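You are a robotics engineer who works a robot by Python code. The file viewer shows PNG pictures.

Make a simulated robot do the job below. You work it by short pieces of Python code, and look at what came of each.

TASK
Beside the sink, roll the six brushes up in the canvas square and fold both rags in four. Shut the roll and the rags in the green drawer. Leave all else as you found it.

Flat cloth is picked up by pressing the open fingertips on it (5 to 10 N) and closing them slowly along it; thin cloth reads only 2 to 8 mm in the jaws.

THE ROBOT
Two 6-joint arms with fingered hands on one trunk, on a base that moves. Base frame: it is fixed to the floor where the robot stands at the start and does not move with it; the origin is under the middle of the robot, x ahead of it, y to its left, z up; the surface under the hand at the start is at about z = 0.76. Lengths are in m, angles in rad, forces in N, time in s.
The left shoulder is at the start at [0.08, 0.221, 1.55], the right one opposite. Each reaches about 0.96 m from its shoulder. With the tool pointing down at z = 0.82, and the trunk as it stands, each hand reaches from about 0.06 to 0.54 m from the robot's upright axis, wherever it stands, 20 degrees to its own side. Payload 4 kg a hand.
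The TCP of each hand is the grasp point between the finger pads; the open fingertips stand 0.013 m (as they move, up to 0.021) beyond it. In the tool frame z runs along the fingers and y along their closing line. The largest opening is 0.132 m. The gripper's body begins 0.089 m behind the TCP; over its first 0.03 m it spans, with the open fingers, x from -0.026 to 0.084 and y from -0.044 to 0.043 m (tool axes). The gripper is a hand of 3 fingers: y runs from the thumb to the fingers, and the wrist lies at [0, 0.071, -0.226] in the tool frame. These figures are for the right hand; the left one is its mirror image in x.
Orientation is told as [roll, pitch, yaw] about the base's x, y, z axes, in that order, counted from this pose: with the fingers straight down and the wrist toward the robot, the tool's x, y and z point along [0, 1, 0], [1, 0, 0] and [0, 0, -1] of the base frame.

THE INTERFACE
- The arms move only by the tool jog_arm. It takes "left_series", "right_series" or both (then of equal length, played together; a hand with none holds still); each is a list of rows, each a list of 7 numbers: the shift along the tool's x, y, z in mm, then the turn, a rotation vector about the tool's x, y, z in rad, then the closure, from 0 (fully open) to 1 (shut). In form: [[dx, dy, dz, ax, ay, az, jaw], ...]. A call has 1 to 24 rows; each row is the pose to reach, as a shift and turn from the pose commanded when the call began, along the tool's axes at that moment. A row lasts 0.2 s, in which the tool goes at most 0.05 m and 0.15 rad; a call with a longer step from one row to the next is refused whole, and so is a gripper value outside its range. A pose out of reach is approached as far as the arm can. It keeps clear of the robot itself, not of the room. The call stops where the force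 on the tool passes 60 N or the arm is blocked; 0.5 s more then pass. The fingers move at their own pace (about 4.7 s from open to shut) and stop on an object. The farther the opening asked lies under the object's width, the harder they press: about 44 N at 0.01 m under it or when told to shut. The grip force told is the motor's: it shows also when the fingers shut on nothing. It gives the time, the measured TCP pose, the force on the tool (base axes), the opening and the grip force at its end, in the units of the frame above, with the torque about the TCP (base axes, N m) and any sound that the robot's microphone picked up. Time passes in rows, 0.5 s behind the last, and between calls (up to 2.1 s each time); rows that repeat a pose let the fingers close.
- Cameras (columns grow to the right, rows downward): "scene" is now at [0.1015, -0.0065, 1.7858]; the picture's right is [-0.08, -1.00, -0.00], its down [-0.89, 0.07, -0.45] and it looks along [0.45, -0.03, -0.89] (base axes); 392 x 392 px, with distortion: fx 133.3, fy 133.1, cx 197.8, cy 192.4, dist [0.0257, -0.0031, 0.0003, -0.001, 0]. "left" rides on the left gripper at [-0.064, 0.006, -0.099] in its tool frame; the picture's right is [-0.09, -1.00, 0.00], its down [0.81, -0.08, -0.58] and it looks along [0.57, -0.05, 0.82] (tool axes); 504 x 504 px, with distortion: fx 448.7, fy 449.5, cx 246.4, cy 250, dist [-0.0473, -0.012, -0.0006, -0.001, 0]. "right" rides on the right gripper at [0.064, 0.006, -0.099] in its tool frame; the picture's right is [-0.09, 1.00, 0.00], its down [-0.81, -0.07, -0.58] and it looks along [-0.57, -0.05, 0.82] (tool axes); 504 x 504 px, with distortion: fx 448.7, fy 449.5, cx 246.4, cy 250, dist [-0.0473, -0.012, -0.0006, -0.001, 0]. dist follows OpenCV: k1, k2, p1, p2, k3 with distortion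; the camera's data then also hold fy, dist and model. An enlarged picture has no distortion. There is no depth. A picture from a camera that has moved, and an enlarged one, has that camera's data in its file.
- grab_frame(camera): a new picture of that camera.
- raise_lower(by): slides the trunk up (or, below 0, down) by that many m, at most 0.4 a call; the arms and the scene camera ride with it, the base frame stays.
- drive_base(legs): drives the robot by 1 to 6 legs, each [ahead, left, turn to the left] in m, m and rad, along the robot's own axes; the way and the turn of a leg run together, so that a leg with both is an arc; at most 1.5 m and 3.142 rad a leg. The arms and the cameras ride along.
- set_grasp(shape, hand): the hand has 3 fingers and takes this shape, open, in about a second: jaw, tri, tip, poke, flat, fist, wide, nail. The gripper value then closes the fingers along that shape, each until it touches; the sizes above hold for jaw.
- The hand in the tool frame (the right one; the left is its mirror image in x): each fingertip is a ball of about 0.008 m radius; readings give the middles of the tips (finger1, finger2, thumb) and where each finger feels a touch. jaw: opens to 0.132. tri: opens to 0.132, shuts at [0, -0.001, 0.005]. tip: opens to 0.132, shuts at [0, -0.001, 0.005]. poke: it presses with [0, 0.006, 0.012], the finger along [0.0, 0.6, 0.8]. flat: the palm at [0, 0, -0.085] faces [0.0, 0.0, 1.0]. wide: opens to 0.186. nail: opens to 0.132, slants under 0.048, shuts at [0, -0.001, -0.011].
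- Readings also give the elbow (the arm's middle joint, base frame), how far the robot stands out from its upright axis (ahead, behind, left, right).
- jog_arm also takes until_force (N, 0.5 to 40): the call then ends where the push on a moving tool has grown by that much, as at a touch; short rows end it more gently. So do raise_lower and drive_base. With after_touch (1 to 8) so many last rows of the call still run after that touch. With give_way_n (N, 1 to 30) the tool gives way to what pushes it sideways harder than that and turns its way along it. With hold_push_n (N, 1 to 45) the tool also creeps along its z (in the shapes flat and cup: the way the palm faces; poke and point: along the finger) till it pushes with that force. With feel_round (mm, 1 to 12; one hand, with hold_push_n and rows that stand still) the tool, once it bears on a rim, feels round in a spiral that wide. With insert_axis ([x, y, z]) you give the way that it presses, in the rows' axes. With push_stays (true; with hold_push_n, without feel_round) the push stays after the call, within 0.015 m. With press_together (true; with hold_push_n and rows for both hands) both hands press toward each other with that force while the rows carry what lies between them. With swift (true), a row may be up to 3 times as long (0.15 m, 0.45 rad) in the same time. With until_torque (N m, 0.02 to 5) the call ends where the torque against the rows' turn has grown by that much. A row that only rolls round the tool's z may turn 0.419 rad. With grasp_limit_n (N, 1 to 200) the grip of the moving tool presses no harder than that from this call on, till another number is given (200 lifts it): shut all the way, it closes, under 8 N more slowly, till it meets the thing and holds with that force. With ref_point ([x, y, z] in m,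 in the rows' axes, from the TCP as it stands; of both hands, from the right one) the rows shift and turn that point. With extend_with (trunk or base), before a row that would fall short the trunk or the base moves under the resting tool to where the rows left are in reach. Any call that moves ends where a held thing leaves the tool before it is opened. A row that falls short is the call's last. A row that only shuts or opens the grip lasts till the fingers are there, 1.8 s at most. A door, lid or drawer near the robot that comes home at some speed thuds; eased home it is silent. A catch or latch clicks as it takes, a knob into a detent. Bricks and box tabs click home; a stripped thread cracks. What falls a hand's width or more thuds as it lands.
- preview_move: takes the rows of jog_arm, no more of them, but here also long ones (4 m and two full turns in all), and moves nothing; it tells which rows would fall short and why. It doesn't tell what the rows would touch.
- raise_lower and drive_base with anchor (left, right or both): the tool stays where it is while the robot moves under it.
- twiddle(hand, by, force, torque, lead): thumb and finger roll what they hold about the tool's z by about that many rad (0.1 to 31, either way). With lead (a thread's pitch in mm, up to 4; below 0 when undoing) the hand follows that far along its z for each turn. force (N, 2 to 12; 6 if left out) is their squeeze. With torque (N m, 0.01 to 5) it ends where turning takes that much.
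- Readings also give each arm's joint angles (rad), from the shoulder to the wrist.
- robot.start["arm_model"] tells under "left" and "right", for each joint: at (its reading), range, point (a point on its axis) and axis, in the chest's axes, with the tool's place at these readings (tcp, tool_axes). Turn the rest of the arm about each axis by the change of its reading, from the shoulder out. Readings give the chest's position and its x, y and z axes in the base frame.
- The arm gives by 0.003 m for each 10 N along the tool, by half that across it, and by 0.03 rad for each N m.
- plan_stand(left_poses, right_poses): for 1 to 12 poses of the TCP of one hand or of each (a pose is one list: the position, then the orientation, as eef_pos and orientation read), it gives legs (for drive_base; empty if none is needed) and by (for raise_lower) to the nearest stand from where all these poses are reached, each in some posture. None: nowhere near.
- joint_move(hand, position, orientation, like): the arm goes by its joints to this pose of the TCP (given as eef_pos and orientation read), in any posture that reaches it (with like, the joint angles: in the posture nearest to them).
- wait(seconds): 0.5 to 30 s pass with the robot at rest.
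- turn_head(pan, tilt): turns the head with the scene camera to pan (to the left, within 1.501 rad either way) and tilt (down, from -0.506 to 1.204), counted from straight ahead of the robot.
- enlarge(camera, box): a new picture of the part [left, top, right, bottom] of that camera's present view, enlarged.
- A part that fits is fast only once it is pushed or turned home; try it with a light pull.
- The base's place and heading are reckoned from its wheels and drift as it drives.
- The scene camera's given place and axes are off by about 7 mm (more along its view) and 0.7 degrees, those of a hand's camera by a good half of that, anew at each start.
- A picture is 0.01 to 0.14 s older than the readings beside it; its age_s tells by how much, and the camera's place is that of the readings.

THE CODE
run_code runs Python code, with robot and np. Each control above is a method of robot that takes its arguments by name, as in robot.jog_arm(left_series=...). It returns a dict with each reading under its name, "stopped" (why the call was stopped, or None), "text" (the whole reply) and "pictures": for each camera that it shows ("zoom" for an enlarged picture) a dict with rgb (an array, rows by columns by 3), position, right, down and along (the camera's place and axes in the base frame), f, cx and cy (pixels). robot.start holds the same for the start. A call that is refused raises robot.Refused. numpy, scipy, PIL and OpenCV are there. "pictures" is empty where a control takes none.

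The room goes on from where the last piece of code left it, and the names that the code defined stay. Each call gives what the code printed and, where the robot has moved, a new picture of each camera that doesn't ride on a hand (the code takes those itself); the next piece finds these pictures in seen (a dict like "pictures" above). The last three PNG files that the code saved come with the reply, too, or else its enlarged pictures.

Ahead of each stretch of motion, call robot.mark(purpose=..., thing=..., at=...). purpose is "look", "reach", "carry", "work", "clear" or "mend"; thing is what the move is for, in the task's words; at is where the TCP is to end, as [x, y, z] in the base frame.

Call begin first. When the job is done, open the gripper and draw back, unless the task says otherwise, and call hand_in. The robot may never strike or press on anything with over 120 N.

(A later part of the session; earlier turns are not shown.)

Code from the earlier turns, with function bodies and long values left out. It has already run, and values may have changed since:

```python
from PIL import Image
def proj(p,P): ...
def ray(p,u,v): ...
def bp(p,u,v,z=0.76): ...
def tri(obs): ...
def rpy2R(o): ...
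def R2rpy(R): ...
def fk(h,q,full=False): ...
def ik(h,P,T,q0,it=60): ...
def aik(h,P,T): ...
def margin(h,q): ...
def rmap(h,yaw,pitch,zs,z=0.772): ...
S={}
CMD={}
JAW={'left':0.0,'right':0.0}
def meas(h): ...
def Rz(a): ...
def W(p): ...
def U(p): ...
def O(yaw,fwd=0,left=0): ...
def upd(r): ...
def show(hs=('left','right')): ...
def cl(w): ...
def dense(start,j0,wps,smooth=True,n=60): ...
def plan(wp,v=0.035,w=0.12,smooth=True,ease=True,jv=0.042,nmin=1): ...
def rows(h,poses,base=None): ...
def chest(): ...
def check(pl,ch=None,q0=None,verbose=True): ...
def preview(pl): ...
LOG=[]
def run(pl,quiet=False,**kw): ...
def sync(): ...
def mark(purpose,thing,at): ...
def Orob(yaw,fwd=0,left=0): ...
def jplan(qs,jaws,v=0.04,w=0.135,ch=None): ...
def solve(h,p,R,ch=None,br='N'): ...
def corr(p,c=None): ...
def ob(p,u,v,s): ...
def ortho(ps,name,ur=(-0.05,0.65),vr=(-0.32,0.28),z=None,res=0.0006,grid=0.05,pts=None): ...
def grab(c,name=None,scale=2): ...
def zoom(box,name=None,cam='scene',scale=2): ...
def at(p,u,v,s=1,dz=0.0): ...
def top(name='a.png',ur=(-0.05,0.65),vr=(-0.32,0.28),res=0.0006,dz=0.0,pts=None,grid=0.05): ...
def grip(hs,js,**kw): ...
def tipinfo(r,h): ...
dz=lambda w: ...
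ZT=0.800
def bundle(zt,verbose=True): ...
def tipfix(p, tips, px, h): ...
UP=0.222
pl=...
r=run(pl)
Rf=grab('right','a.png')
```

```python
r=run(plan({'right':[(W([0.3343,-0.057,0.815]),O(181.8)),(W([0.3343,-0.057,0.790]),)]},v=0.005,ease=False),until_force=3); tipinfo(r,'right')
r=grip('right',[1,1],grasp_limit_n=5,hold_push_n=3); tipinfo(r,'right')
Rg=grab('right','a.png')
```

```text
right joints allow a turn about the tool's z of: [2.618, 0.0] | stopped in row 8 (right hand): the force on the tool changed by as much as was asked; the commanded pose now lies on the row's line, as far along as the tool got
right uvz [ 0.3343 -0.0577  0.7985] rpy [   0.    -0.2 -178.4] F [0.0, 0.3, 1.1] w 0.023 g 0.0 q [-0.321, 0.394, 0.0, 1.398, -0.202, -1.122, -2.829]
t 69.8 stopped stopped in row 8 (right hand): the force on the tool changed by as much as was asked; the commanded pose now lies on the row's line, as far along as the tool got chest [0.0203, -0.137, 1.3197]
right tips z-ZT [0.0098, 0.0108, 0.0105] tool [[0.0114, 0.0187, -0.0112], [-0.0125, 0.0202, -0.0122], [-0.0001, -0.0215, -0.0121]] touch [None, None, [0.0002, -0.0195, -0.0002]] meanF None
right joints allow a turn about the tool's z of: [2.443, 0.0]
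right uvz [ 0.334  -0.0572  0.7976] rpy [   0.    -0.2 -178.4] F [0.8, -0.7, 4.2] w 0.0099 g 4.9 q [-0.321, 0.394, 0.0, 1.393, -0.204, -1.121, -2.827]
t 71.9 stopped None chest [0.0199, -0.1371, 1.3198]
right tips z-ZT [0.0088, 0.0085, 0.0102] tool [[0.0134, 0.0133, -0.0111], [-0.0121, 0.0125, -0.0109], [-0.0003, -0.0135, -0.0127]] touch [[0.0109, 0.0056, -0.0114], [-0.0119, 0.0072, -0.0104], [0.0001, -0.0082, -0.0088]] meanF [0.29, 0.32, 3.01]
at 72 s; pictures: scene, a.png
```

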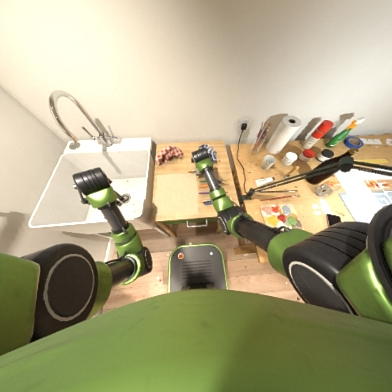

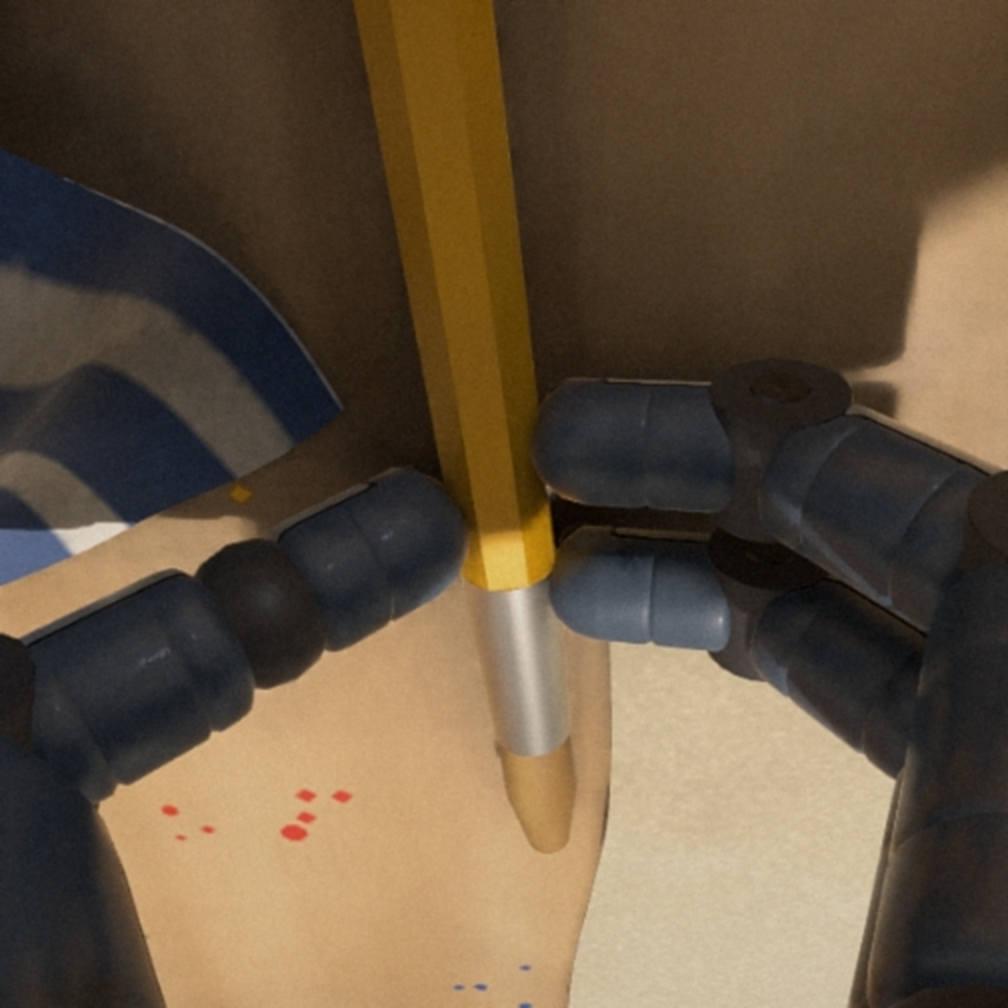

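```python
def carry(u,v,z,yaw=180,zc=0.835,thing='brush'):
    mark('carry',thing,W([u,v,z]))
    p=U(CMD['right'][0]); Rr=CMD['right'][1]; j=JAW['right']
    first=[(W(p+[0,0,d]),Rr,j) for d in (0.004,0.011,0.019)]
    keep=CMD['right']; CMD['right']=(first[-1][0],Rr)
    d=np.array([u,v,0])-[p[0],p[1],0]
    pl=plan({'right':[(W([p[0]+0.15*d[0],p[1]+0.15*d[1],zc]),),(W([p[0]+0.85*d[0],p[1]+0.85*d[1],zc]),O(yaw)),(W([u,v,z]),)]},v=0.03)
    CMD['right']=keep; pl={'right':first+pl['right']}; check(pl); r=run(pl); tipinfo(r,'right'); return r
r=carry(UP+0.016,0.110,0.812,thing='brush (yellow)',zc=0.826)
Rf=grab('right','a.png')
```

```text
right 11 rows; maxerr 0.0001 bad [] maxdq 0.06 minmargin 0.16 qend [-0.69  0.4   0.    1.43 -0.44 -1.28 -2.44] elbow zmin 0.99
right joints allow a turn about the tool's z of: [1.396, -0.349]
right uvz [0.2384 0.1103 0.812 ] rpy [-2.000e-01 -1.000e-01 -1.798e+02] F [0.1, -0.1, 0.0] w 0.0096 g 4.6 q [-0.696, 0.391, 0.0, 1.442, -0.438, -1.283, -2.445]
t 74.9 stopped None chest [0.0198, -0.1366, 1.3198]
right tips z-ZT [0.0231, 0.023, 0.0241] tool [[0.0134, 0.0133, -0.0111], [-0.0121, 0.0125, -0.0109], [-0.0002, -0.0132, -0.0121]] touch [[0.0109, 0.006, -0.0111], [-0.0128, 0.007, -0.0109], [0.0002, -0.0055, -0.0109]] meanF None
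at 75 s; pictures: scene, a.png
```

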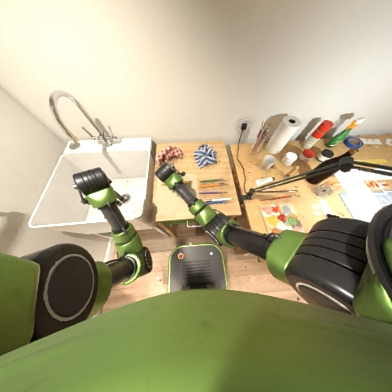

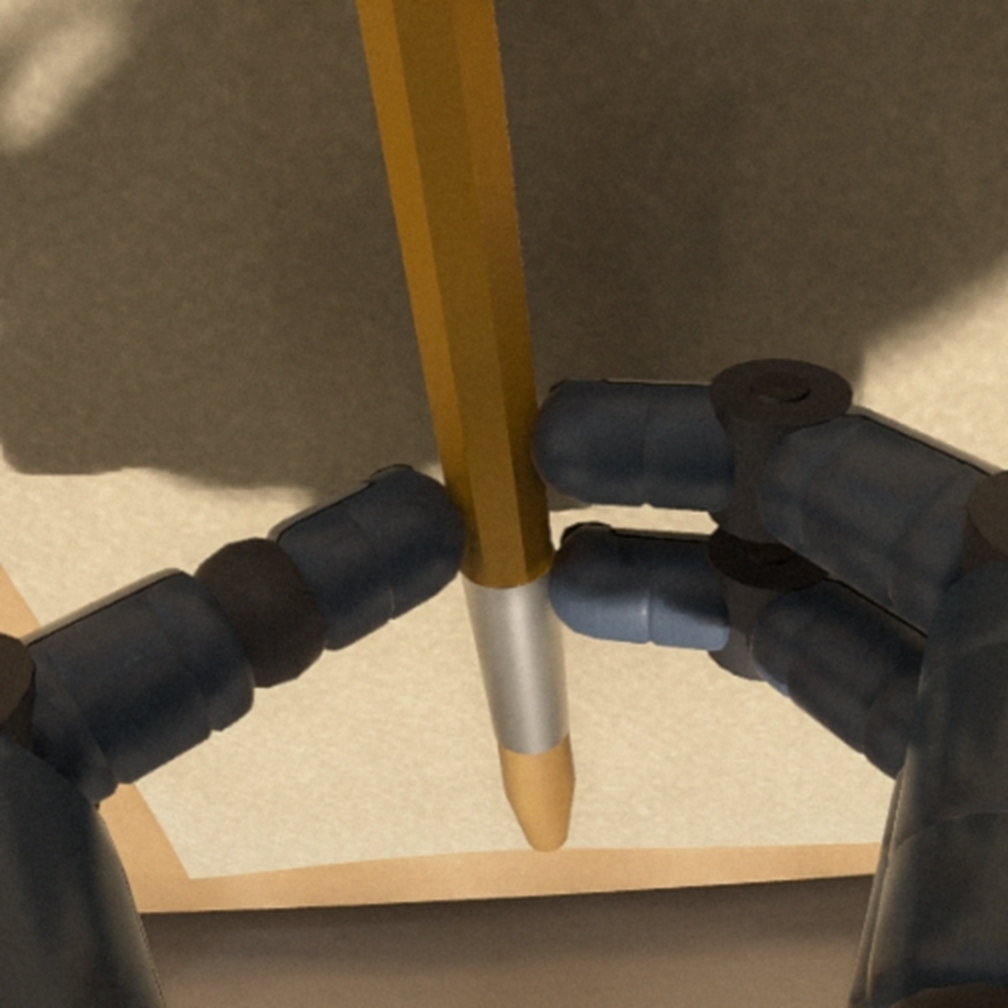

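```python
zs=top('a.png',ur=(0.0,0.36),vr=(-0.28,0.26),res=0.0005,dz=0.007,grid=0.02)
r=run(plan({'right':[(W([UP+0.016,0.110,0.8025]),)]},v=0.006)); tipinfo(r,'right')
JAW['right']=cl(0.0096)
mark('clear','brush (yellow)',W([UP+0.016,0.110,0.82]))
r=grip('right',[cl(0.022)]); tipinfo(r,'right')
Rf=grab('right','b.png')
```

```text
right joints allow a turn about the tool's z of: [1.571, -0.349]
right uvz [0.2385 0.1098 0.8028] rpy [-1.000e-01 -1.000e-01 -1.798e+02] F [-0.5, 0.2, 0.5] w 0.0096 g 4.8 q [-0.695, 0.387, 0.0, 1.419, -0.44, -1.26, -2.436]
t 75.9 stopped None chest [0.0199, -0.1366, 1.3198]
right tips z-ZT [0.0139, 0.0137, 0.0149] tool [[0.0134, 0.0133, -0.0111], [-0.0121, 0.0125, -0.0109], [-0.0002, -0.0132, -0.0121]] touch [[0.0111, 0.0056, -0.0112], [-0.0117, 0.0062, -0.0111], [-0.0006, -0.006, -0.0107]] meanF None
right joints allow a turn about the tool's z of: [1.571, -0.349]
right uvz [0.2384 0.1099 0.8029] rpy [-2.000e-01 -1.000e-01 -1.798e+02] F [-0.1, 0.3, 0.2] w 0.0208 g 0.0 q [-0.695, 0.387, 0.0, 1.421, -0.44, -1.26, -2.436]
t 77.0 stopped None chest [0.0198, -0.1366, 1.3198]
right tips z-ZT [0.0128, 0.0138, 0.0147] tool [[0.0122, 0.0192, -0.0099], [-0.0127, 0.019, -0.0108], [-0.0002, -0.0197, -0.0118]] touch None meanF [-0.24, 0.44, 0.35]
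at 77 s; pictures: scene, a.png, b.png
```

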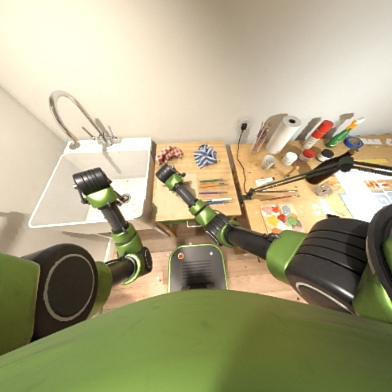

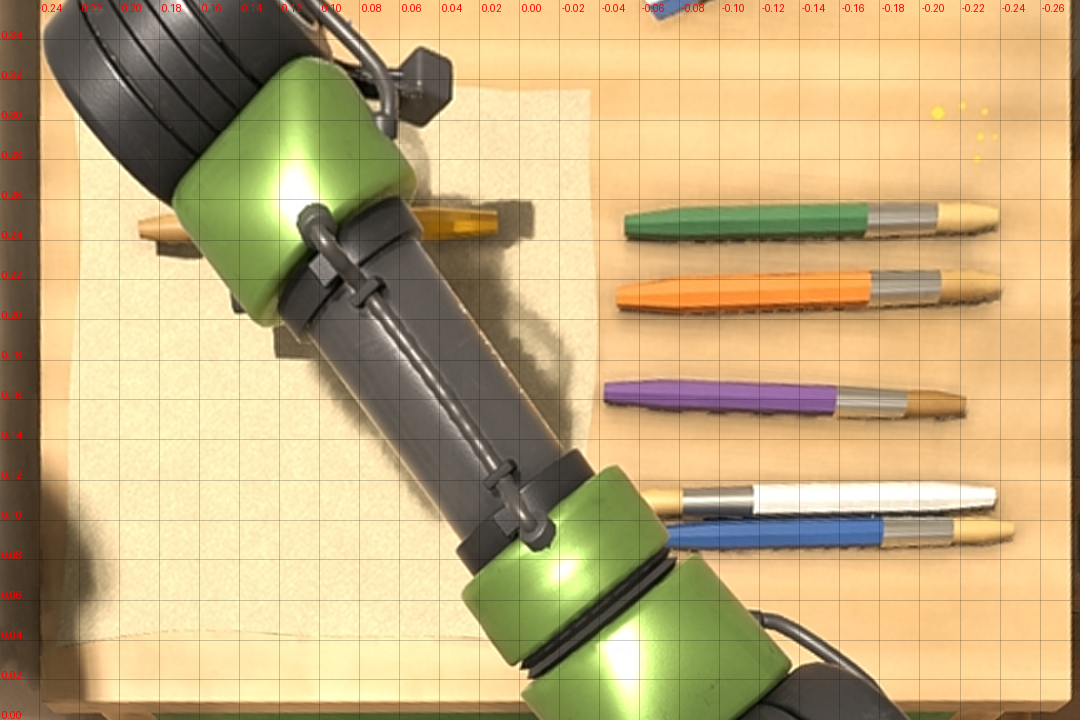

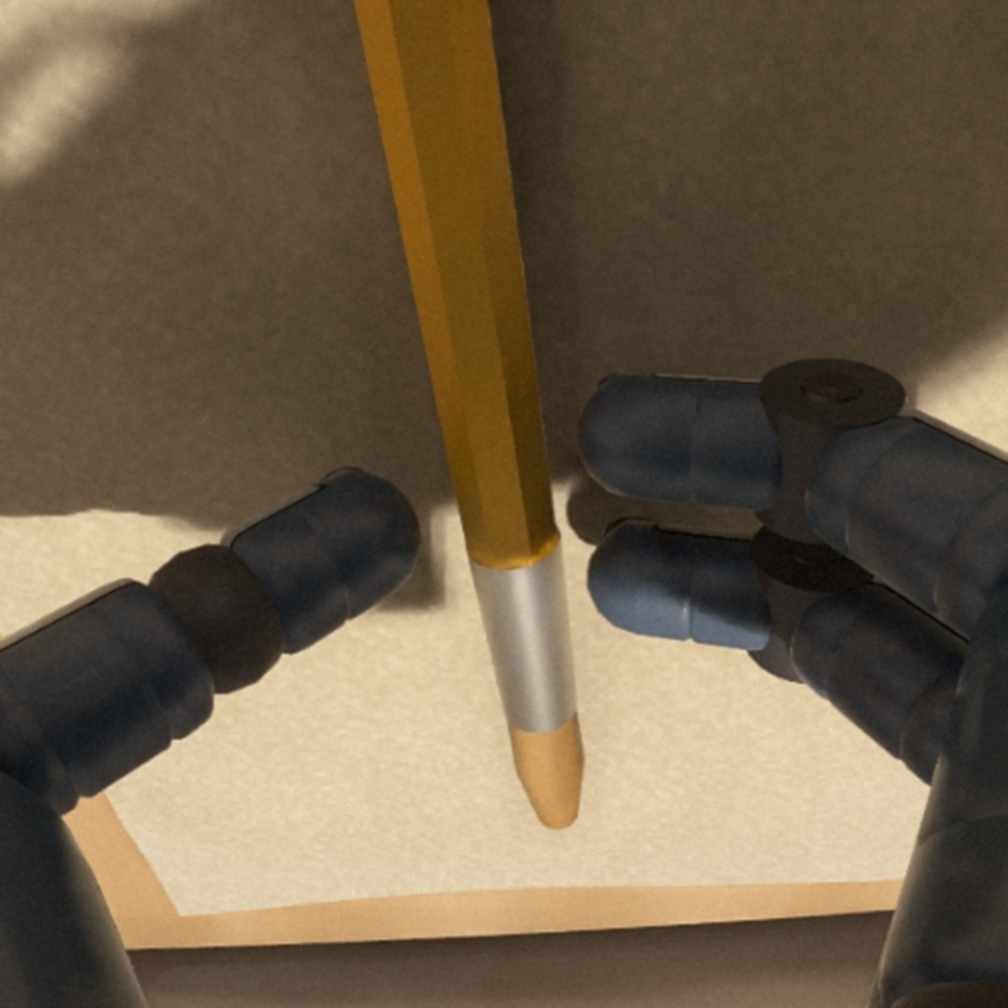

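```python
def byfinger(u,v,h,yaw,tilt,w):
    R=O(yaw,tilt); return (W([u,v,ZT+h])-R@np.array([0,w/2+0.0085,-0.0113]),R,cl(w))
def leave():
    p=U(CMD['right'][0]); return p
def fetch(uf,v,yaw,push,w,tilt,thing,hin=0.015,zc=0.842):
    """finger tips come down at uf, slide the brush on by push, then stand on the bench"""
    end=byfinger(uf+push,v,0.013,yaw,0,w)
    mark('reach',thing,end[0]-[0,0,0.004])
    p=U(CMD['right'][0]); a=byfinger(uf,v,0.036,yaw,tilt,w); d=U(a[0])-p
    pl=plan({'right':[(W([p[0],p[1],max(p[2]+0.012,zc-0.012)]),),(W([p[0]+0.2*d[0],p[1]+0.2*d[1],zc]),),(W([p[0]+0.88*d[0],p[1]+0.88*d[1],zc]),a[1],a[2]),a]},v=0.035)
    check(pl); run(pl,quiet=True)
    pic=grab('right')
    wps=[byfinger(uf,v,hin+0.006,yaw,tilt,w),byfinger(uf+0.002,v,hin,yaw,tilt,w),byfinger(uf+push*0.55,v,0.0135,yaw,tilt*0.7,w),end] if push>0 else [end]
    return pic,wps
pic,wps=fetch(0.2315,-0.146,181.5,0.034,0.027,20,'brush (green)'); show('right')
Image.fromarray(pic['rgb']).resize((1008,1008)).save('a.png')
ortho([pic],'b.png',ur=(0.16,0.32),vr=(-0.22,-0.02),z=ZT+0.008,res=0.0002,grid=0.01,pts=[[0.2315,-0.146]]);
check(plan({'right':wps},v=0.008,w=0.06));
```

```text
right 10 rows; maxerr 0.0000 bad [] maxdq 0.10 minmargin 0.08 qend [-0.21 -0.05  0.    1.96 -0.21 -0.88 -2.92] elbow zmin 0.94
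right joints allow a turn about the tool's z of: [1.92, 0.0]
right uvz [ 0.2564 -0.145   0.8332] rpy [   0.5   19.7 -178.6] F [-0.9, 1.0, 1.0] w 0.0256 g 0.1 q [-0.218, -0.051, 0.0, 1.965, -0.22, -0.892, -2.909]
t 80.3 stopped None chest [0.0194, -0.1375, 1.3198]
right 10 rows; maxerr 0.0002 bad [] maxdq 0.06 minmargin 0.00 qend [-0.17  0.22  0.    1.65 -0.09 -1.18 -3.  ] elbow zmin 0.94
at 80 s; pictures: scene, a.png, b.png
```

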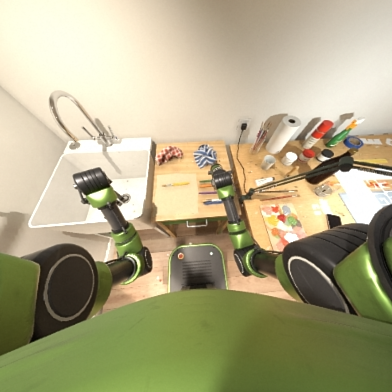

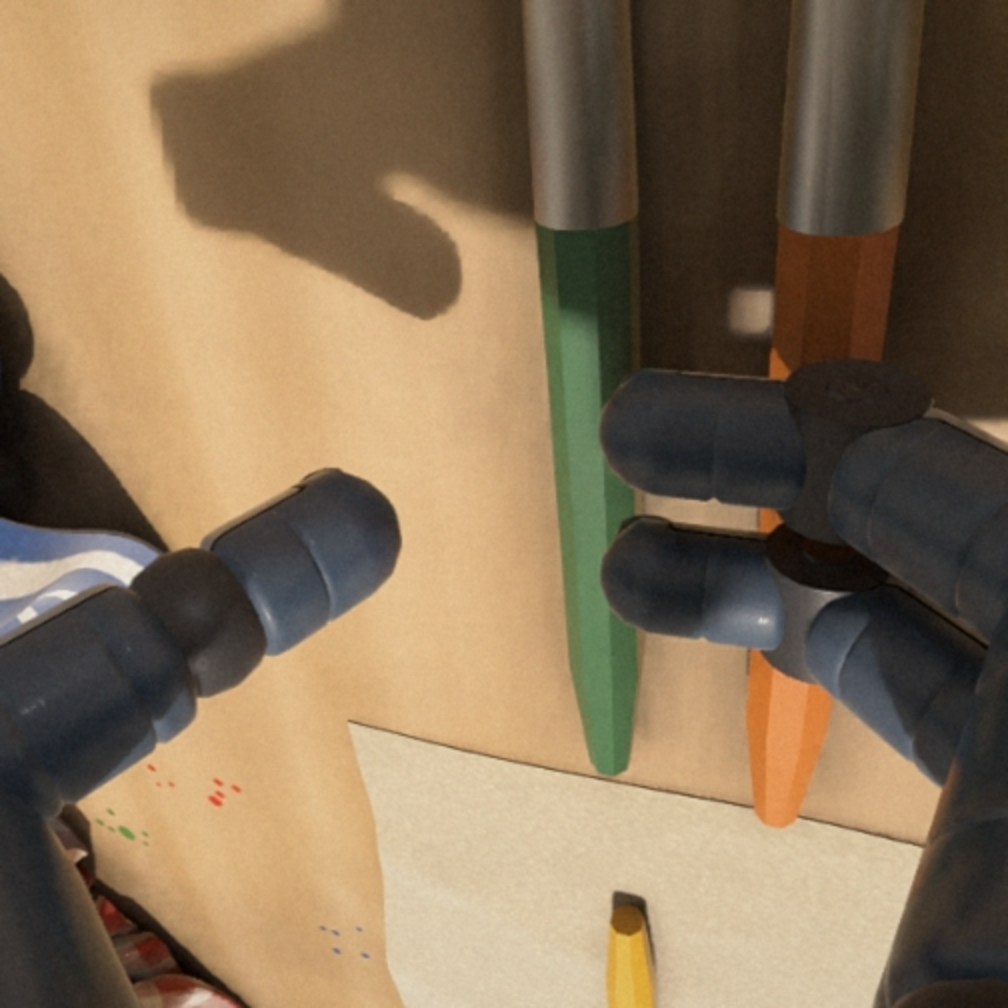

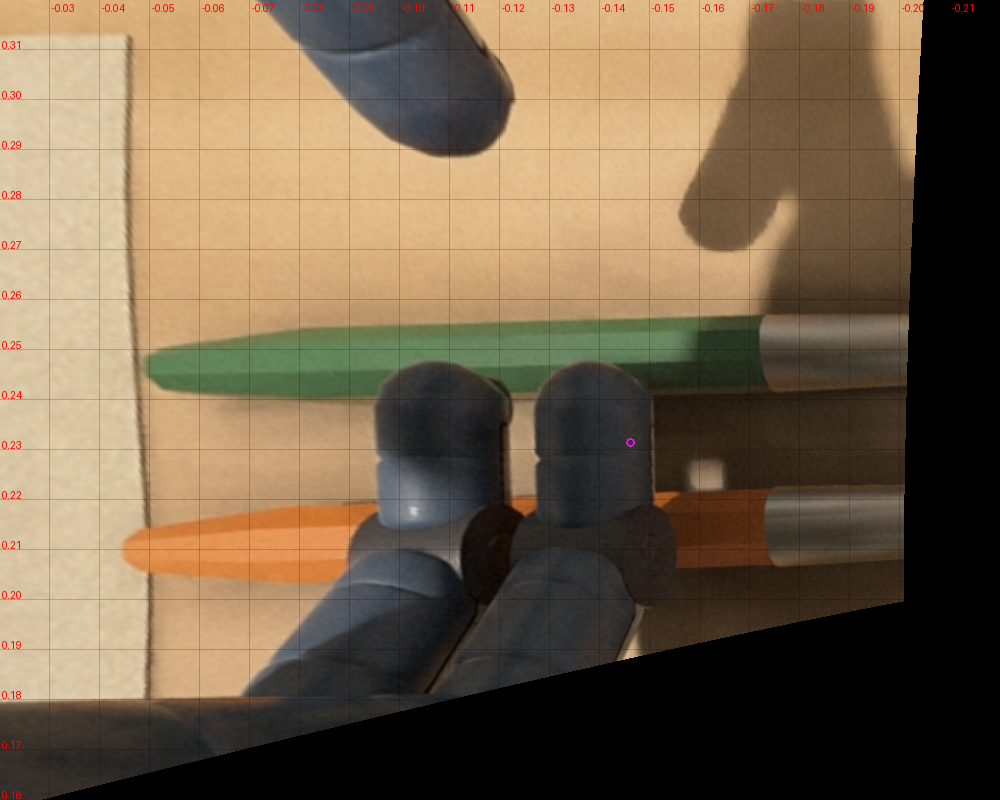

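```python
def slide(uf,v,yaw,push,w,tilt,hin=0.015):
    end=byfinger(uf+push,v,0.013,yaw,0,w)
    return [byfinger(uf,v,hin+0.006,yaw,tilt,w),byfinger(uf+0.002,v,hin,yaw,tilt,w),byfinger(uf+push*0.55,v,0.0135,yaw,tilt*0.7,w),end]
def pinch_brush():
    p=U(CMD['right'][0])
    r=run(plan({'right':[(W([p[0],p[1],0.790]),)]},v=0.003,ease=False),until_force=3); tipinfo(r,'right')
    pic=grab('right','a.png')
    if meas('right')[0][2]>0.8003: print('too high, not closing'); return False
    r=grip('right',[1,1],grasp_limit_n=5,hold_push_n=3); tipinfo(r,'right')
    grab('right','b.png'); return True
pl=plan({'right':slide(0.2315,-0.143,179,0.034,0.027,20)},v=0.008,w=0.06); check(pl); run(pl)
pinch_brush()
```

```text
right 10 rows; maxerr 0.0002 bad [] maxdq 0.06 minmargin 0.06 qend [-0.18  0.22  0.    1.64 -0.13 -1.18 -2.95] elbow zmin 0.94
right joints allow a turn about the tool's z of: [1.745, 0.0]
right uvz [ 0.2889 -0.1424  0.807 ] rpy [ 0.000e+00 -1.000e-01  1.788e+02] F [0.1, 1.3, 10.4] w 0.0262 g 0.1 q [-0.182, 0.225, 0.0, 1.663, -0.134, -1.203, -2.941]
t 82.7 stopped None chest [0.0191, -0.1372, 1.3198]
right joints allow a turn about the tool's z of: [1.745, 0.0] | stopped in row 3 (right hand): the force on the tool changed by as much as was asked; the commanded pose now lies on the row's line, as far along as the tool got
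right uvz [ 0.2894 -0.1428  0.8073] rpy [  0.   -0.4 178.7] F [0.1, 0.7, 2.6] w 0.0256 g 0.1 q [-0.182, 0.229, 0.0, 1.663, -0.134, -1.211, -2.941]
t 83.7 stopped stopped in row 3 (right hand): the force on the tool changed by as much as was asked; the commanded pose now lies on the row's line, as far along as the tool got chest [0.0201, -0.1373, 1.3196]
right tips z-ZT [0.0173, 0.0175, 0.0192] tool [[0.0115, 0.0217, -0.0098], [-0.0122, 0.0221, -0.01], [0.0005, -0.0215, -0.0121]] touch [[0.0128, 0.0339, -0.0053], None, None] meanF None
too high, not closing
at 84 s; pictures: scene, a.png
```

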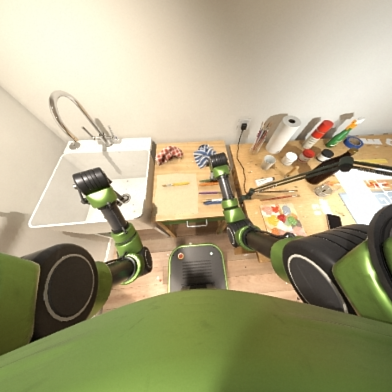

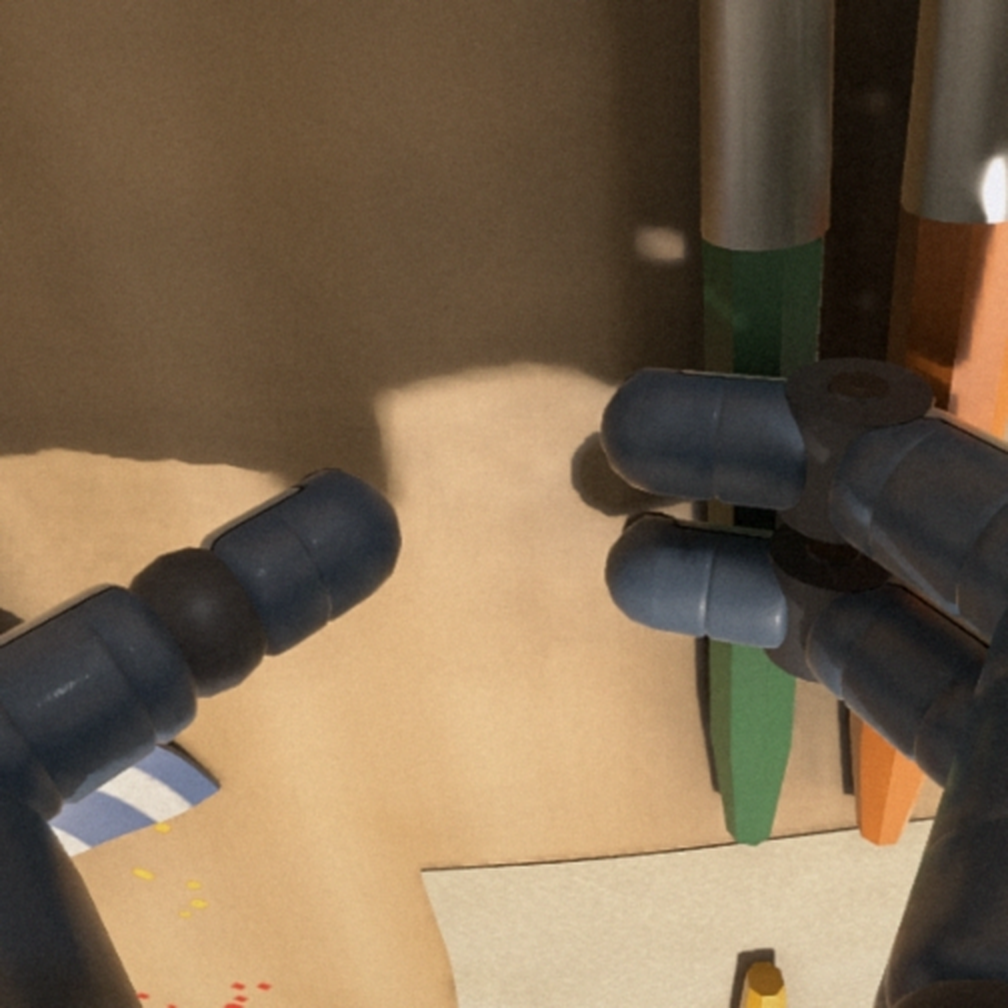

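```python
Rf=grab('right')
def toolpt(p,h,u,v,x,s=2):
    t,R=meas(h); q=corr(p); d=R.T@ray(q,(u+.5)/s-.5,(v+.5)/s-.5); o=R.T@(q['position']-t); return np.round((o+d*(x-o[0])/d[0])*1000,1)
for nm,(u,v,x) in {'f tip':(665,433,0.012),'f knuckle face':(857,386,0.022),'knuckle left':(785,390,0.022),'knuckle right':(932,400,0.022),'knuckle top':(857,360,0.022),'th tip':(345,535,0),'th knuckle':(200,620,0),'th mid':(50,710,0),'f2 tip':(657,575,-0.012),'f mid':(990,520,0.012)}.items(): print(nm,toolpt(Rf,'right',u,v,x))
ortho([Rf],'b.png',ur=(0.18,0.36),vr=(-0.22,-0.02),z=ZT+0.008,res=0.0002,grid=0.01,pts=[U(meas('right')[0])]);
print(LOG[-2])
```

```text
f tip [ 12.   22.7 -12.8]
f knuckle face [ 22.   41.7 -22.6]
knuckle left [ 22.   34.1 -22.2]
knuckle right [ 22.   48.2 -26.7]
knuckle top [ 22.   43.6 -16.8]
th tip [  0.  -19.6 -12.7]
th knuckle [  0.  -35.3 -27.8]
th mid [  0.  -49.  -41.2]
f2 tip [-12.   22.1 -11.3]
f mid [ 12.   52.9 -34.7]
time: 82.7
left_eef_pos: [0.3798, 0.2687, 0.9506]
left_orientation: [0.002, -0.004, -2.152]
left_ft_force: [-0.1, -0.9, -0.2]
left_wrist_torque: [0.13, -0.02, 0.0]
left_width: 0.0448
left_gripper_force: 0.1
left_shape: jaw
left_fingertips: [[-0.0112, 0.0305, 0.0048], [0.0122, 0.0309, 0.0045], [-0.0001, -0.0302, 0.0048]]
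left_joint angles: [0.297, 0.005, 0.0, 2.416, -0.365, -1.794, -2.765]
left_elbow: [0.107, 0.107, 0.945]
right_eef_pos: [0.6313, -0.2046, 0.807]
right_orientation: [0.0, -0.002, -3.039]
right_ft_force: [0.1, 1.3, 10.4]
right_wrist_torque: [-0.19, 0.25, -0.02]
right_width: 0.0262
right_gripper_force: 0.1
right_shape: nail
right_fingertips: [[0.0115, 0.0217, -0.0098], [-0.0122, 0.0221, -0.01], [0.0005, -0.0215, -0.0121]]
right_touch: [[0.0114, 0.0353, -0.0073], [-0.0108, 0.0354, -0.0066], -]
right_joint angles: [-0.182, 0.225, 0.0, 1.663, -0.134, -1.203, -2.941]
right_elbow: [0.238, -0.312, 0.963]
right joints allow a turn about the tool's z of: [1.745, 0.0]
trunk travel left (down, up): [-0.572, 0.268]
robot x, y, heading: [0.0159, -0.1353, 0.116]
stands out: [0.68, 0.29, 0.42, 0.3]
chest position: [0.0191, -0.1372, 1.3198]
chest axes: [[0.9929, 0.119, -0.0014], [-0.119, 0.9929, -0.0006], [0.0013, 0.0008, 1.0]]
head pan, tilt: [-0.077, 1.096]
at 84 s; pictures: b.png
```

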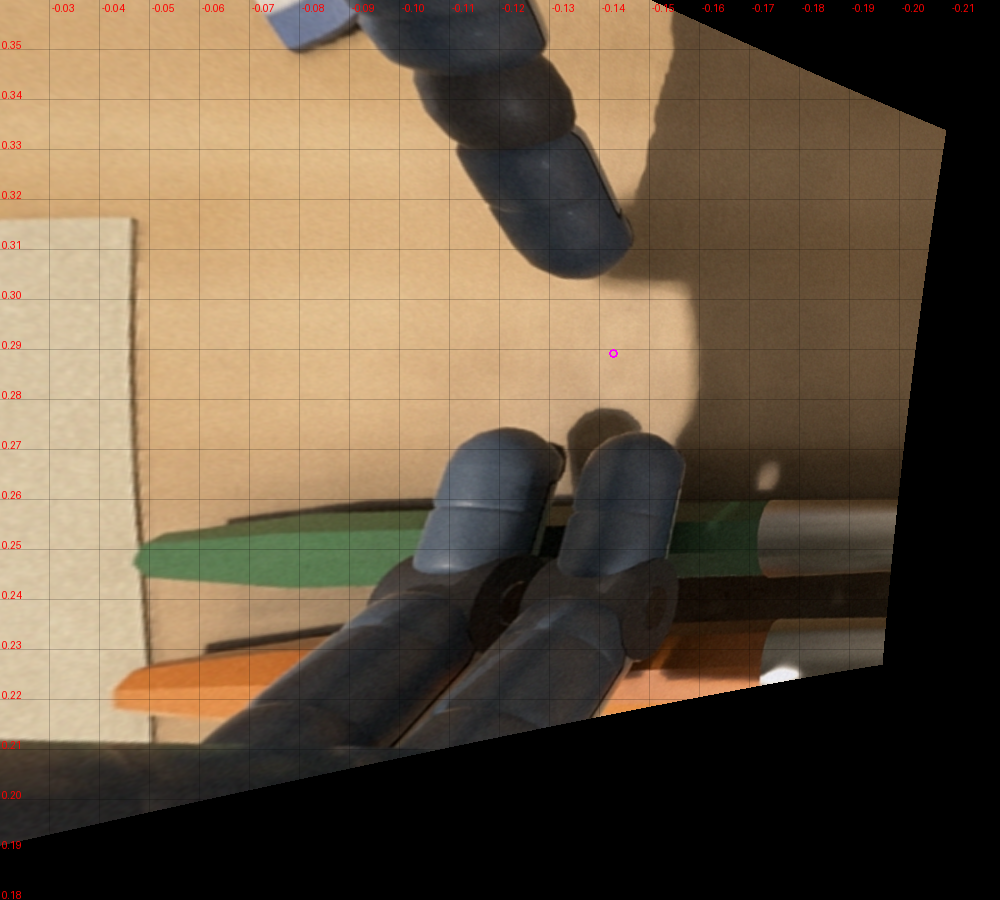

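```python
mark('mend','brush (orange)',W([0.2165,-0.142,0.798]))
pl=plan({'right':[(W([0.288,-0.1428,0.816]),O(179)),(W([0.275,-0.1425,0.822]),),(W([0.225,-0.142,0.823]),),(W([0.2165,-0.142,0.819]),O(180.5),cl(0.027))]},v=0.02); check(pl); run(pl)
Rf=grab('right')
ortho([Rf],'c.png',ur=(0.14,0.30),vr=(-0.22,-0.02),z=ZT+0.008,res=0.0002,grid=0.01,pts=[U(meas('right')[0])]);
```

```text
right 6 rows; maxerr 0.0001 bad [] maxdq 0.06 minmargin 0.05 qend [-0.21  0.05  0.    1.91 -0.13 -1.28 -2.96] elbow zmin 0.95
right joints allow a turn about the tool's z of: [1.396, 0.0]
right uvz [ 0.2146 -0.1425  0.8196] rpy [ 1.000e-01  0.000e+00 -1.796e+02] F [-0.2, -0.2, -0.1] w 0.0262 g 0.0 q [-0.211, 0.042, 0.0, 1.93, -0.134, -1.286, -2.95]
t 85.5 stopped None chest [0.0195, -0.1376, 1.3198]
at 85 s; pictures: scene, c.png
```

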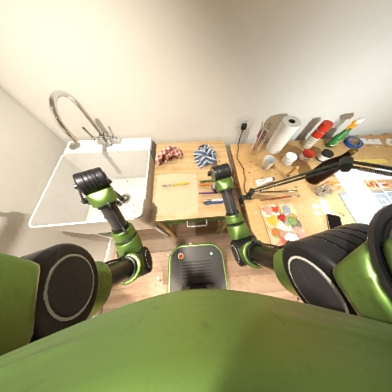

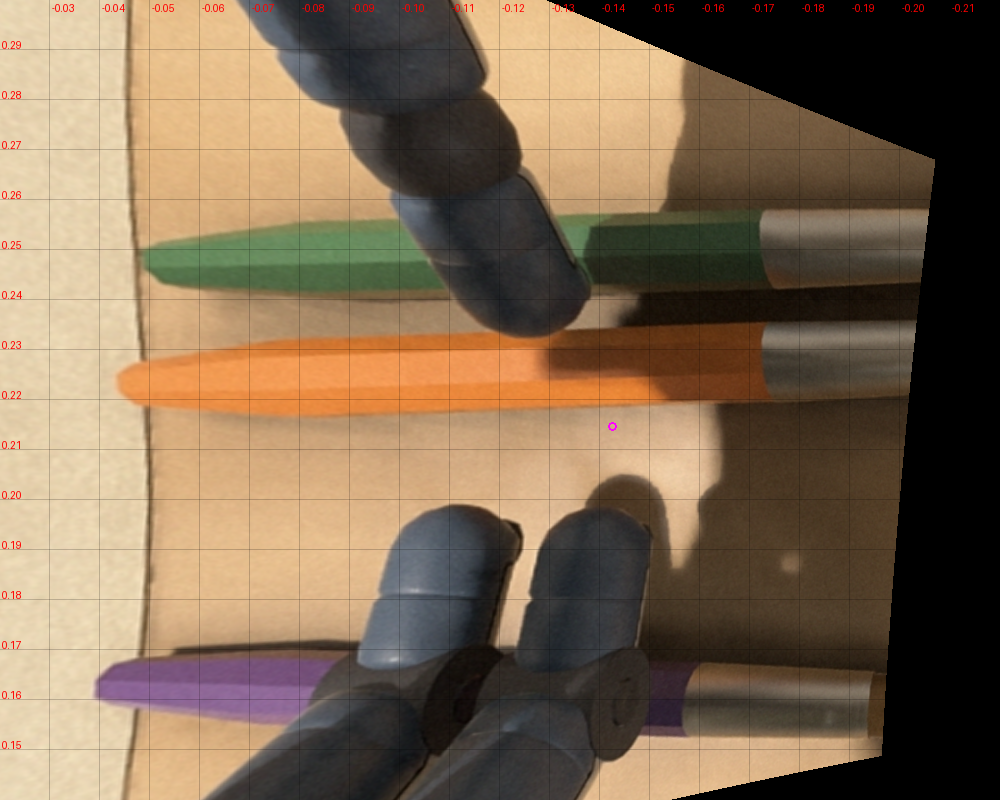

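```python
r=run(plan({'right':[(W([0.2185,-0.142,0.814]),),(W([0.2185,-0.142,0.792]),)]},v=0.002,ease=False),until_force=7); tipinfo(r,'right')
Rf=grab('right','a.png')
```

```text
right joints allow a turn about the tool's z of: [1.571, 0.0] | stopped in row 14 (right hand): the force on the tool changed by as much as was asked; the commanded pose now lies on the row's line, as far along as the tool got
right uvz [ 0.217  -0.1419  0.7984] rpy [ 0.000e+00  1.000e-01 -1.796e+02] F [-1.3, -0.6, 2.8] w 0.0262 g 0.0 q [-0.211, 0.033, 0.0, 1.878, -0.138, -1.222, -2.941]
t 88.9 stopped stopped in row 14 (right hand): the force on the tool changed by as much as was asked; the commanded pose now lies on the row's line, as far along as the tool got chest [0.0194, -0.1376, 1.3197]
right tips z-ZT [0.0101, 0.0096, 0.0105] tool [[0.0129, 0.0216, -0.0117], [-0.0116, 0.0215, -0.0112], [0.0005, -0.0215, -0.0121]] touch [None, None, [0.0002, -0.0211, -0.0003]] meanF None
at 89 s; pictures: scene, a.png
```

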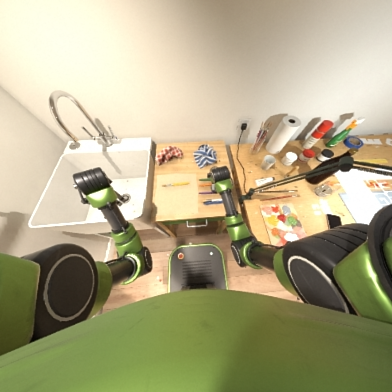

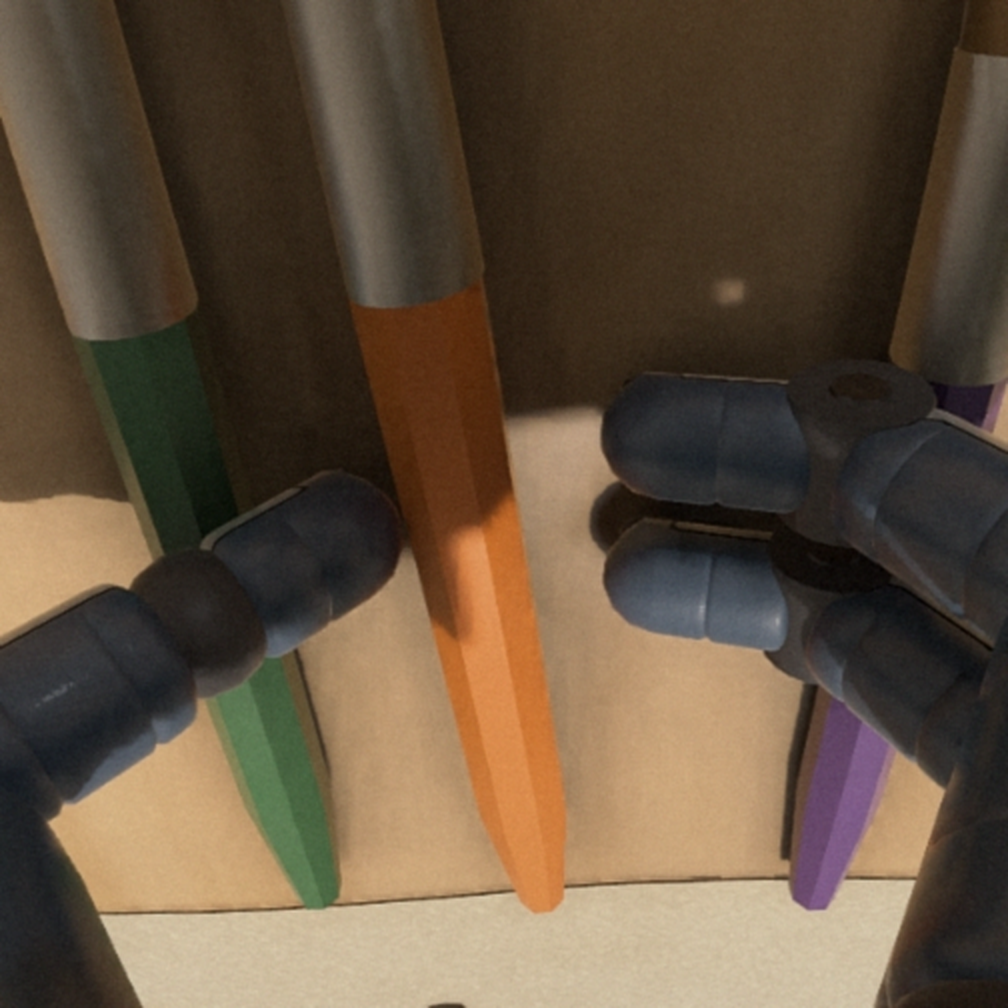

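```python
def bybrush(u,v,z,tilt,yaw=180,zt=-0.009):
    R=O(yaw,tilt); return (W([u,v,z])-R@np.array([0,0,zt]),R)
def carry2(u,v,zb,tilt,thing,zc=0.832,above=0.012,yaw=180):
    e=bybrush(u,v,zb+above,tilt,yaw); mark('carry',thing,e[0]-[0,0,above])
    p=U(CMD['right'][0]); Rr=CMD['right'][1]; j=JAW['right']
    first=[(W(p+[0,0,d]),Rr,j) for d in (0.004,0.011,0.019)]
    keep=CMD['right']; CMD['right']=(first[-1][0],Rr); d=U(e[0])-p
    pl=plan({'right':[(W([p[0]+0.12*d[0],p[1]+0.12*d[1],zc]),),(W([p[0]+0.85*d[0],p[1]+0.85*d[1],max(zc,e[0][2]+0.003)]),e[1]),e]},v=0.03)
    CMD['right']=keep; pl={'right':first+pl['right']}; check(pl); r=run(pl); tipinfo(r,'right'); return r
r=grip('right',[1,1],grasp_limit_n=5,hold_push_n=3); tipinfo(r,'right')
r=carry2(0.2205,0.099,0.8185,22,'brush (orange)')
Rf=grab('right','a.png')
ortho([Rf],'b.png',ur=(0.14,0.30),vr=(0.02,0.24),z=ZT+0.008,res=0.0002,grid=0.01);
```

```text
right joints allow a turn about the tool's z of: [1.571, 0.0]
right uvz [ 0.2168 -0.1421  0.7978] rpy [ 1.000e-01  0.000e+00 -1.796e+02] F [0.2, 0.8, 1.3] w 0.0118 g 5.2 q [-0.211, 0.033, 0.0, 1.876, -0.136, -1.223, -2.941]
t 90.3 stopped None chest [0.0196, -0.1376, 1.3197]
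right tips z-ZT [0.0097, 0.0087, 0.0095] tool [[0.0122, 0.0136, -0.0119], [-0.0118, 0.0138, -0.0109], [0.0001, -0.014, -0.0117]] touch [[0.011, 0.0069, -0.0108], [-0.0115, 0.0077, -0.011], [0.0003, -0.0077, -0.0098]] meanF [0.46, 0.57, 1.96]
right 13 rows; maxerr 0.0001 bad [] maxdq 0.11 minmargin 0.05 qend [-0.81  0.18  0.    1.64 -0.81 -1.07 -2.22] elbow zmin 0.95
right joints allow a turn about the tool's z of: [1.571, -0.524]
right uvz [0.2239 0.0987 0.8209] rpy [-1.00e-01  2.21e+01  1.80e+02] F [-1.2, 1.1, 0.4] w 0.0115 g 4.9 q [-0.813, 0.169, 0.0, 1.651, -0.813, -1.072, -2.218]
t 94.0 stopped None chest [0.0195, -0.1368, 1.3198]
right tips z-ZT [0.0268, 0.0258, 0.037] tool [[0.0122, 0.0136, -0.0119], [-0.0118, 0.0138, -0.0109], [0.0001, -0.014, -0.0117]] touch [[0.0112, 0.0072, -0.0115], [-0.0126, 0.008, -0.0109], [0.0002, -0.0071, -0.0123]] meanF None
at 94 s; pictures: scene, a.png, b.png
```

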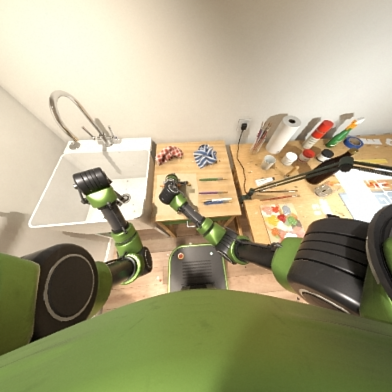

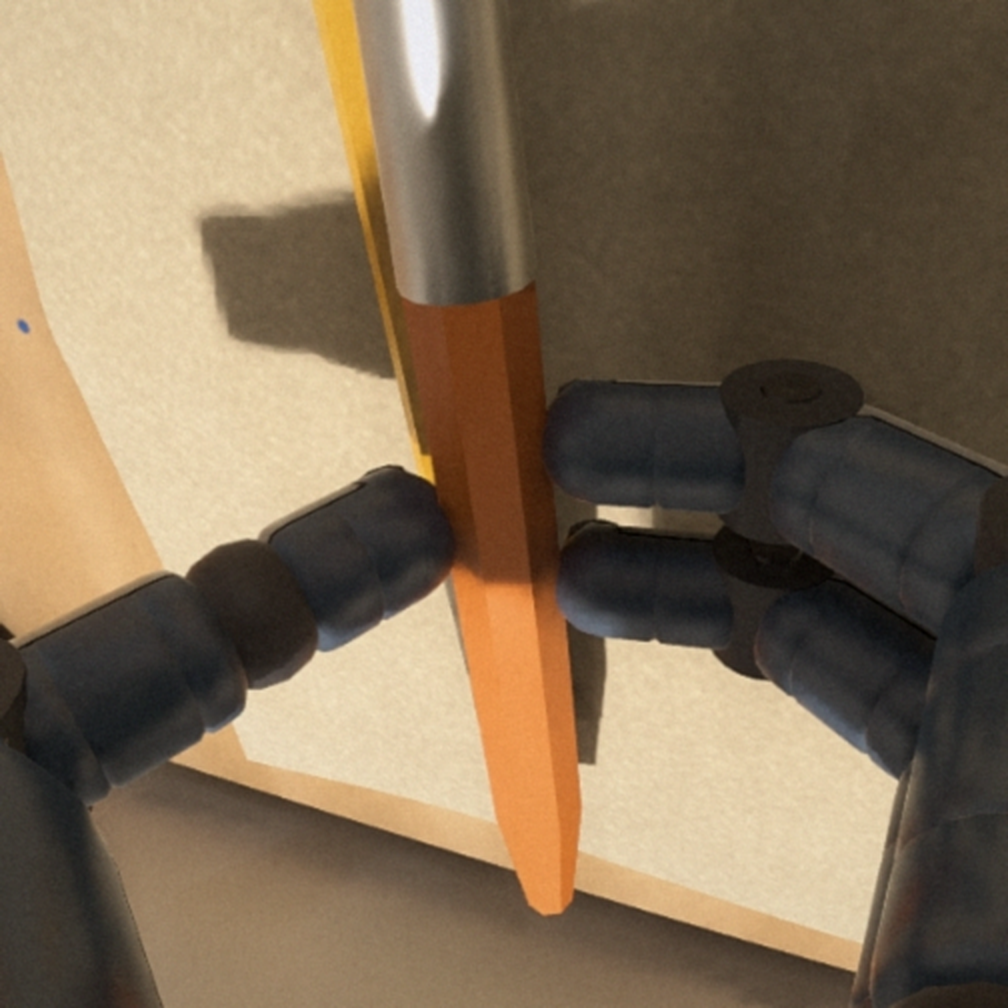

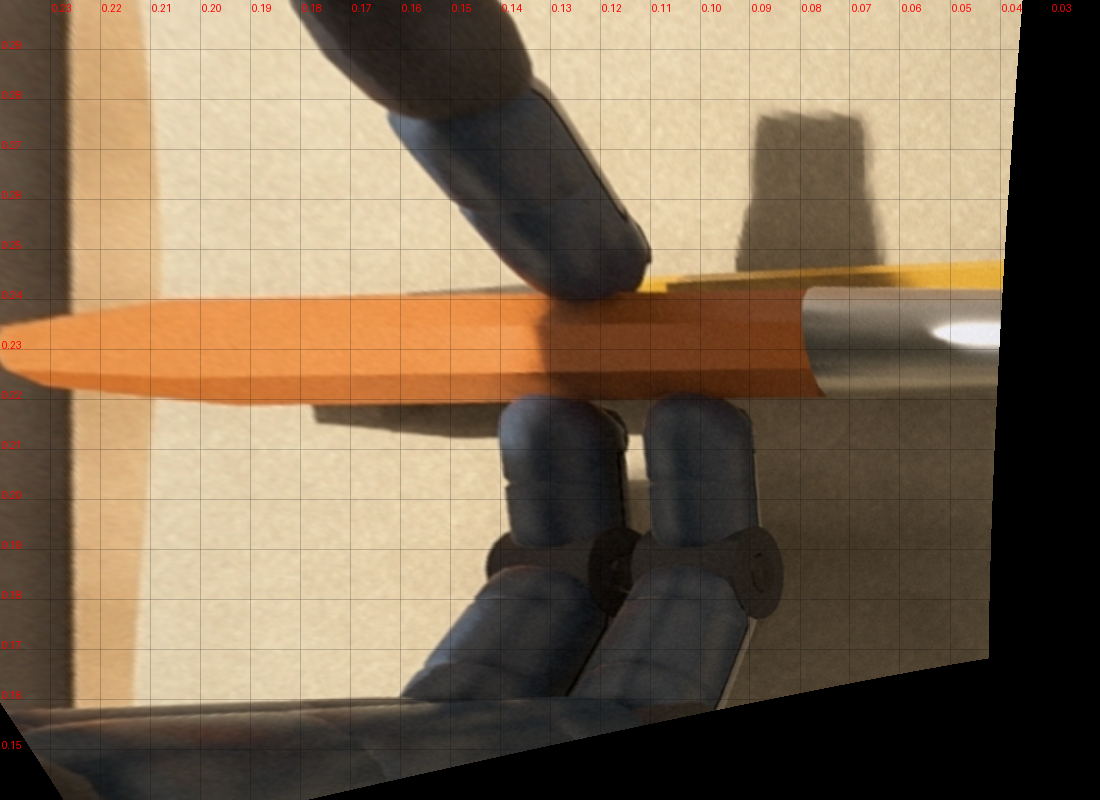

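```python
def release(u,v,zb,tilt,w,thing,yaw=180):
    r=run(plan({'right':[bybrush(u,v,zb,tilt,yaw)]},v=0.005),quiet=True); tipinfo(r,'right')
    JAW['right']=cl(S['right_width']); mark('clear',thing,CMD['right'][0]+[0,0,0.02])
    r=grip('right',[cl(w)]); tipinfo(r,'right')
    return grab('right','a.png')
zs=top('c.png',ur=(0.05,0.33),vr=(-0.28,0.0),res=0.0004,dz=0.007,grid=0.02)
Rf=release(0.2205,0.099,0.8185,22,0.024,'brush (orange)',yaw=181.5)
ortho([Rf],'b.png',ur=(0.14,0.30),vr=(0.02,0.24),z=ZT+0.008,res=0.0002,grid=0.01);
```

```text
right joints allow a turn about the tool's z of: [1.571, -0.524]
right tips z-ZT [0.0152, 0.014, 0.0252] tool [[0.0122, 0.0136, -0.0119], [-0.0118, 0.0138, -0.0109], [0.0001, -0.014, -0.0117]] touch [[0.0107, 0.007, -0.0118], [-0.0119, 0.0073, -0.0107], [0.0003, -0.0066, -0.0116]] meanF None
right joints allow a turn about the tool's z of: [1.571, -0.524]
right uvz [0.2242 0.098  0.809 ] rpy [   0.5   21.9 -178.6] F [-0.4, 1.1, 1.1] w 0.0227 g 0.0 q [-0.808, 0.164, 0.0, 1.623, -0.813, -1.038, -2.218]
t 96.2 stopped None chest [0.0194, -0.1368, 1.3198]
right tips z-ZT [0.0123, 0.0109, 0.0275] tool [[0.0114, 0.0198, -0.0114], [-0.012, 0.02, -0.0102], [-0.0003, -0.0212, -0.0114]] touch None meanF [-0.5, 1.24, 1.1]
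at 96 s; pictures: scene, c.png, a.png, b.png
```

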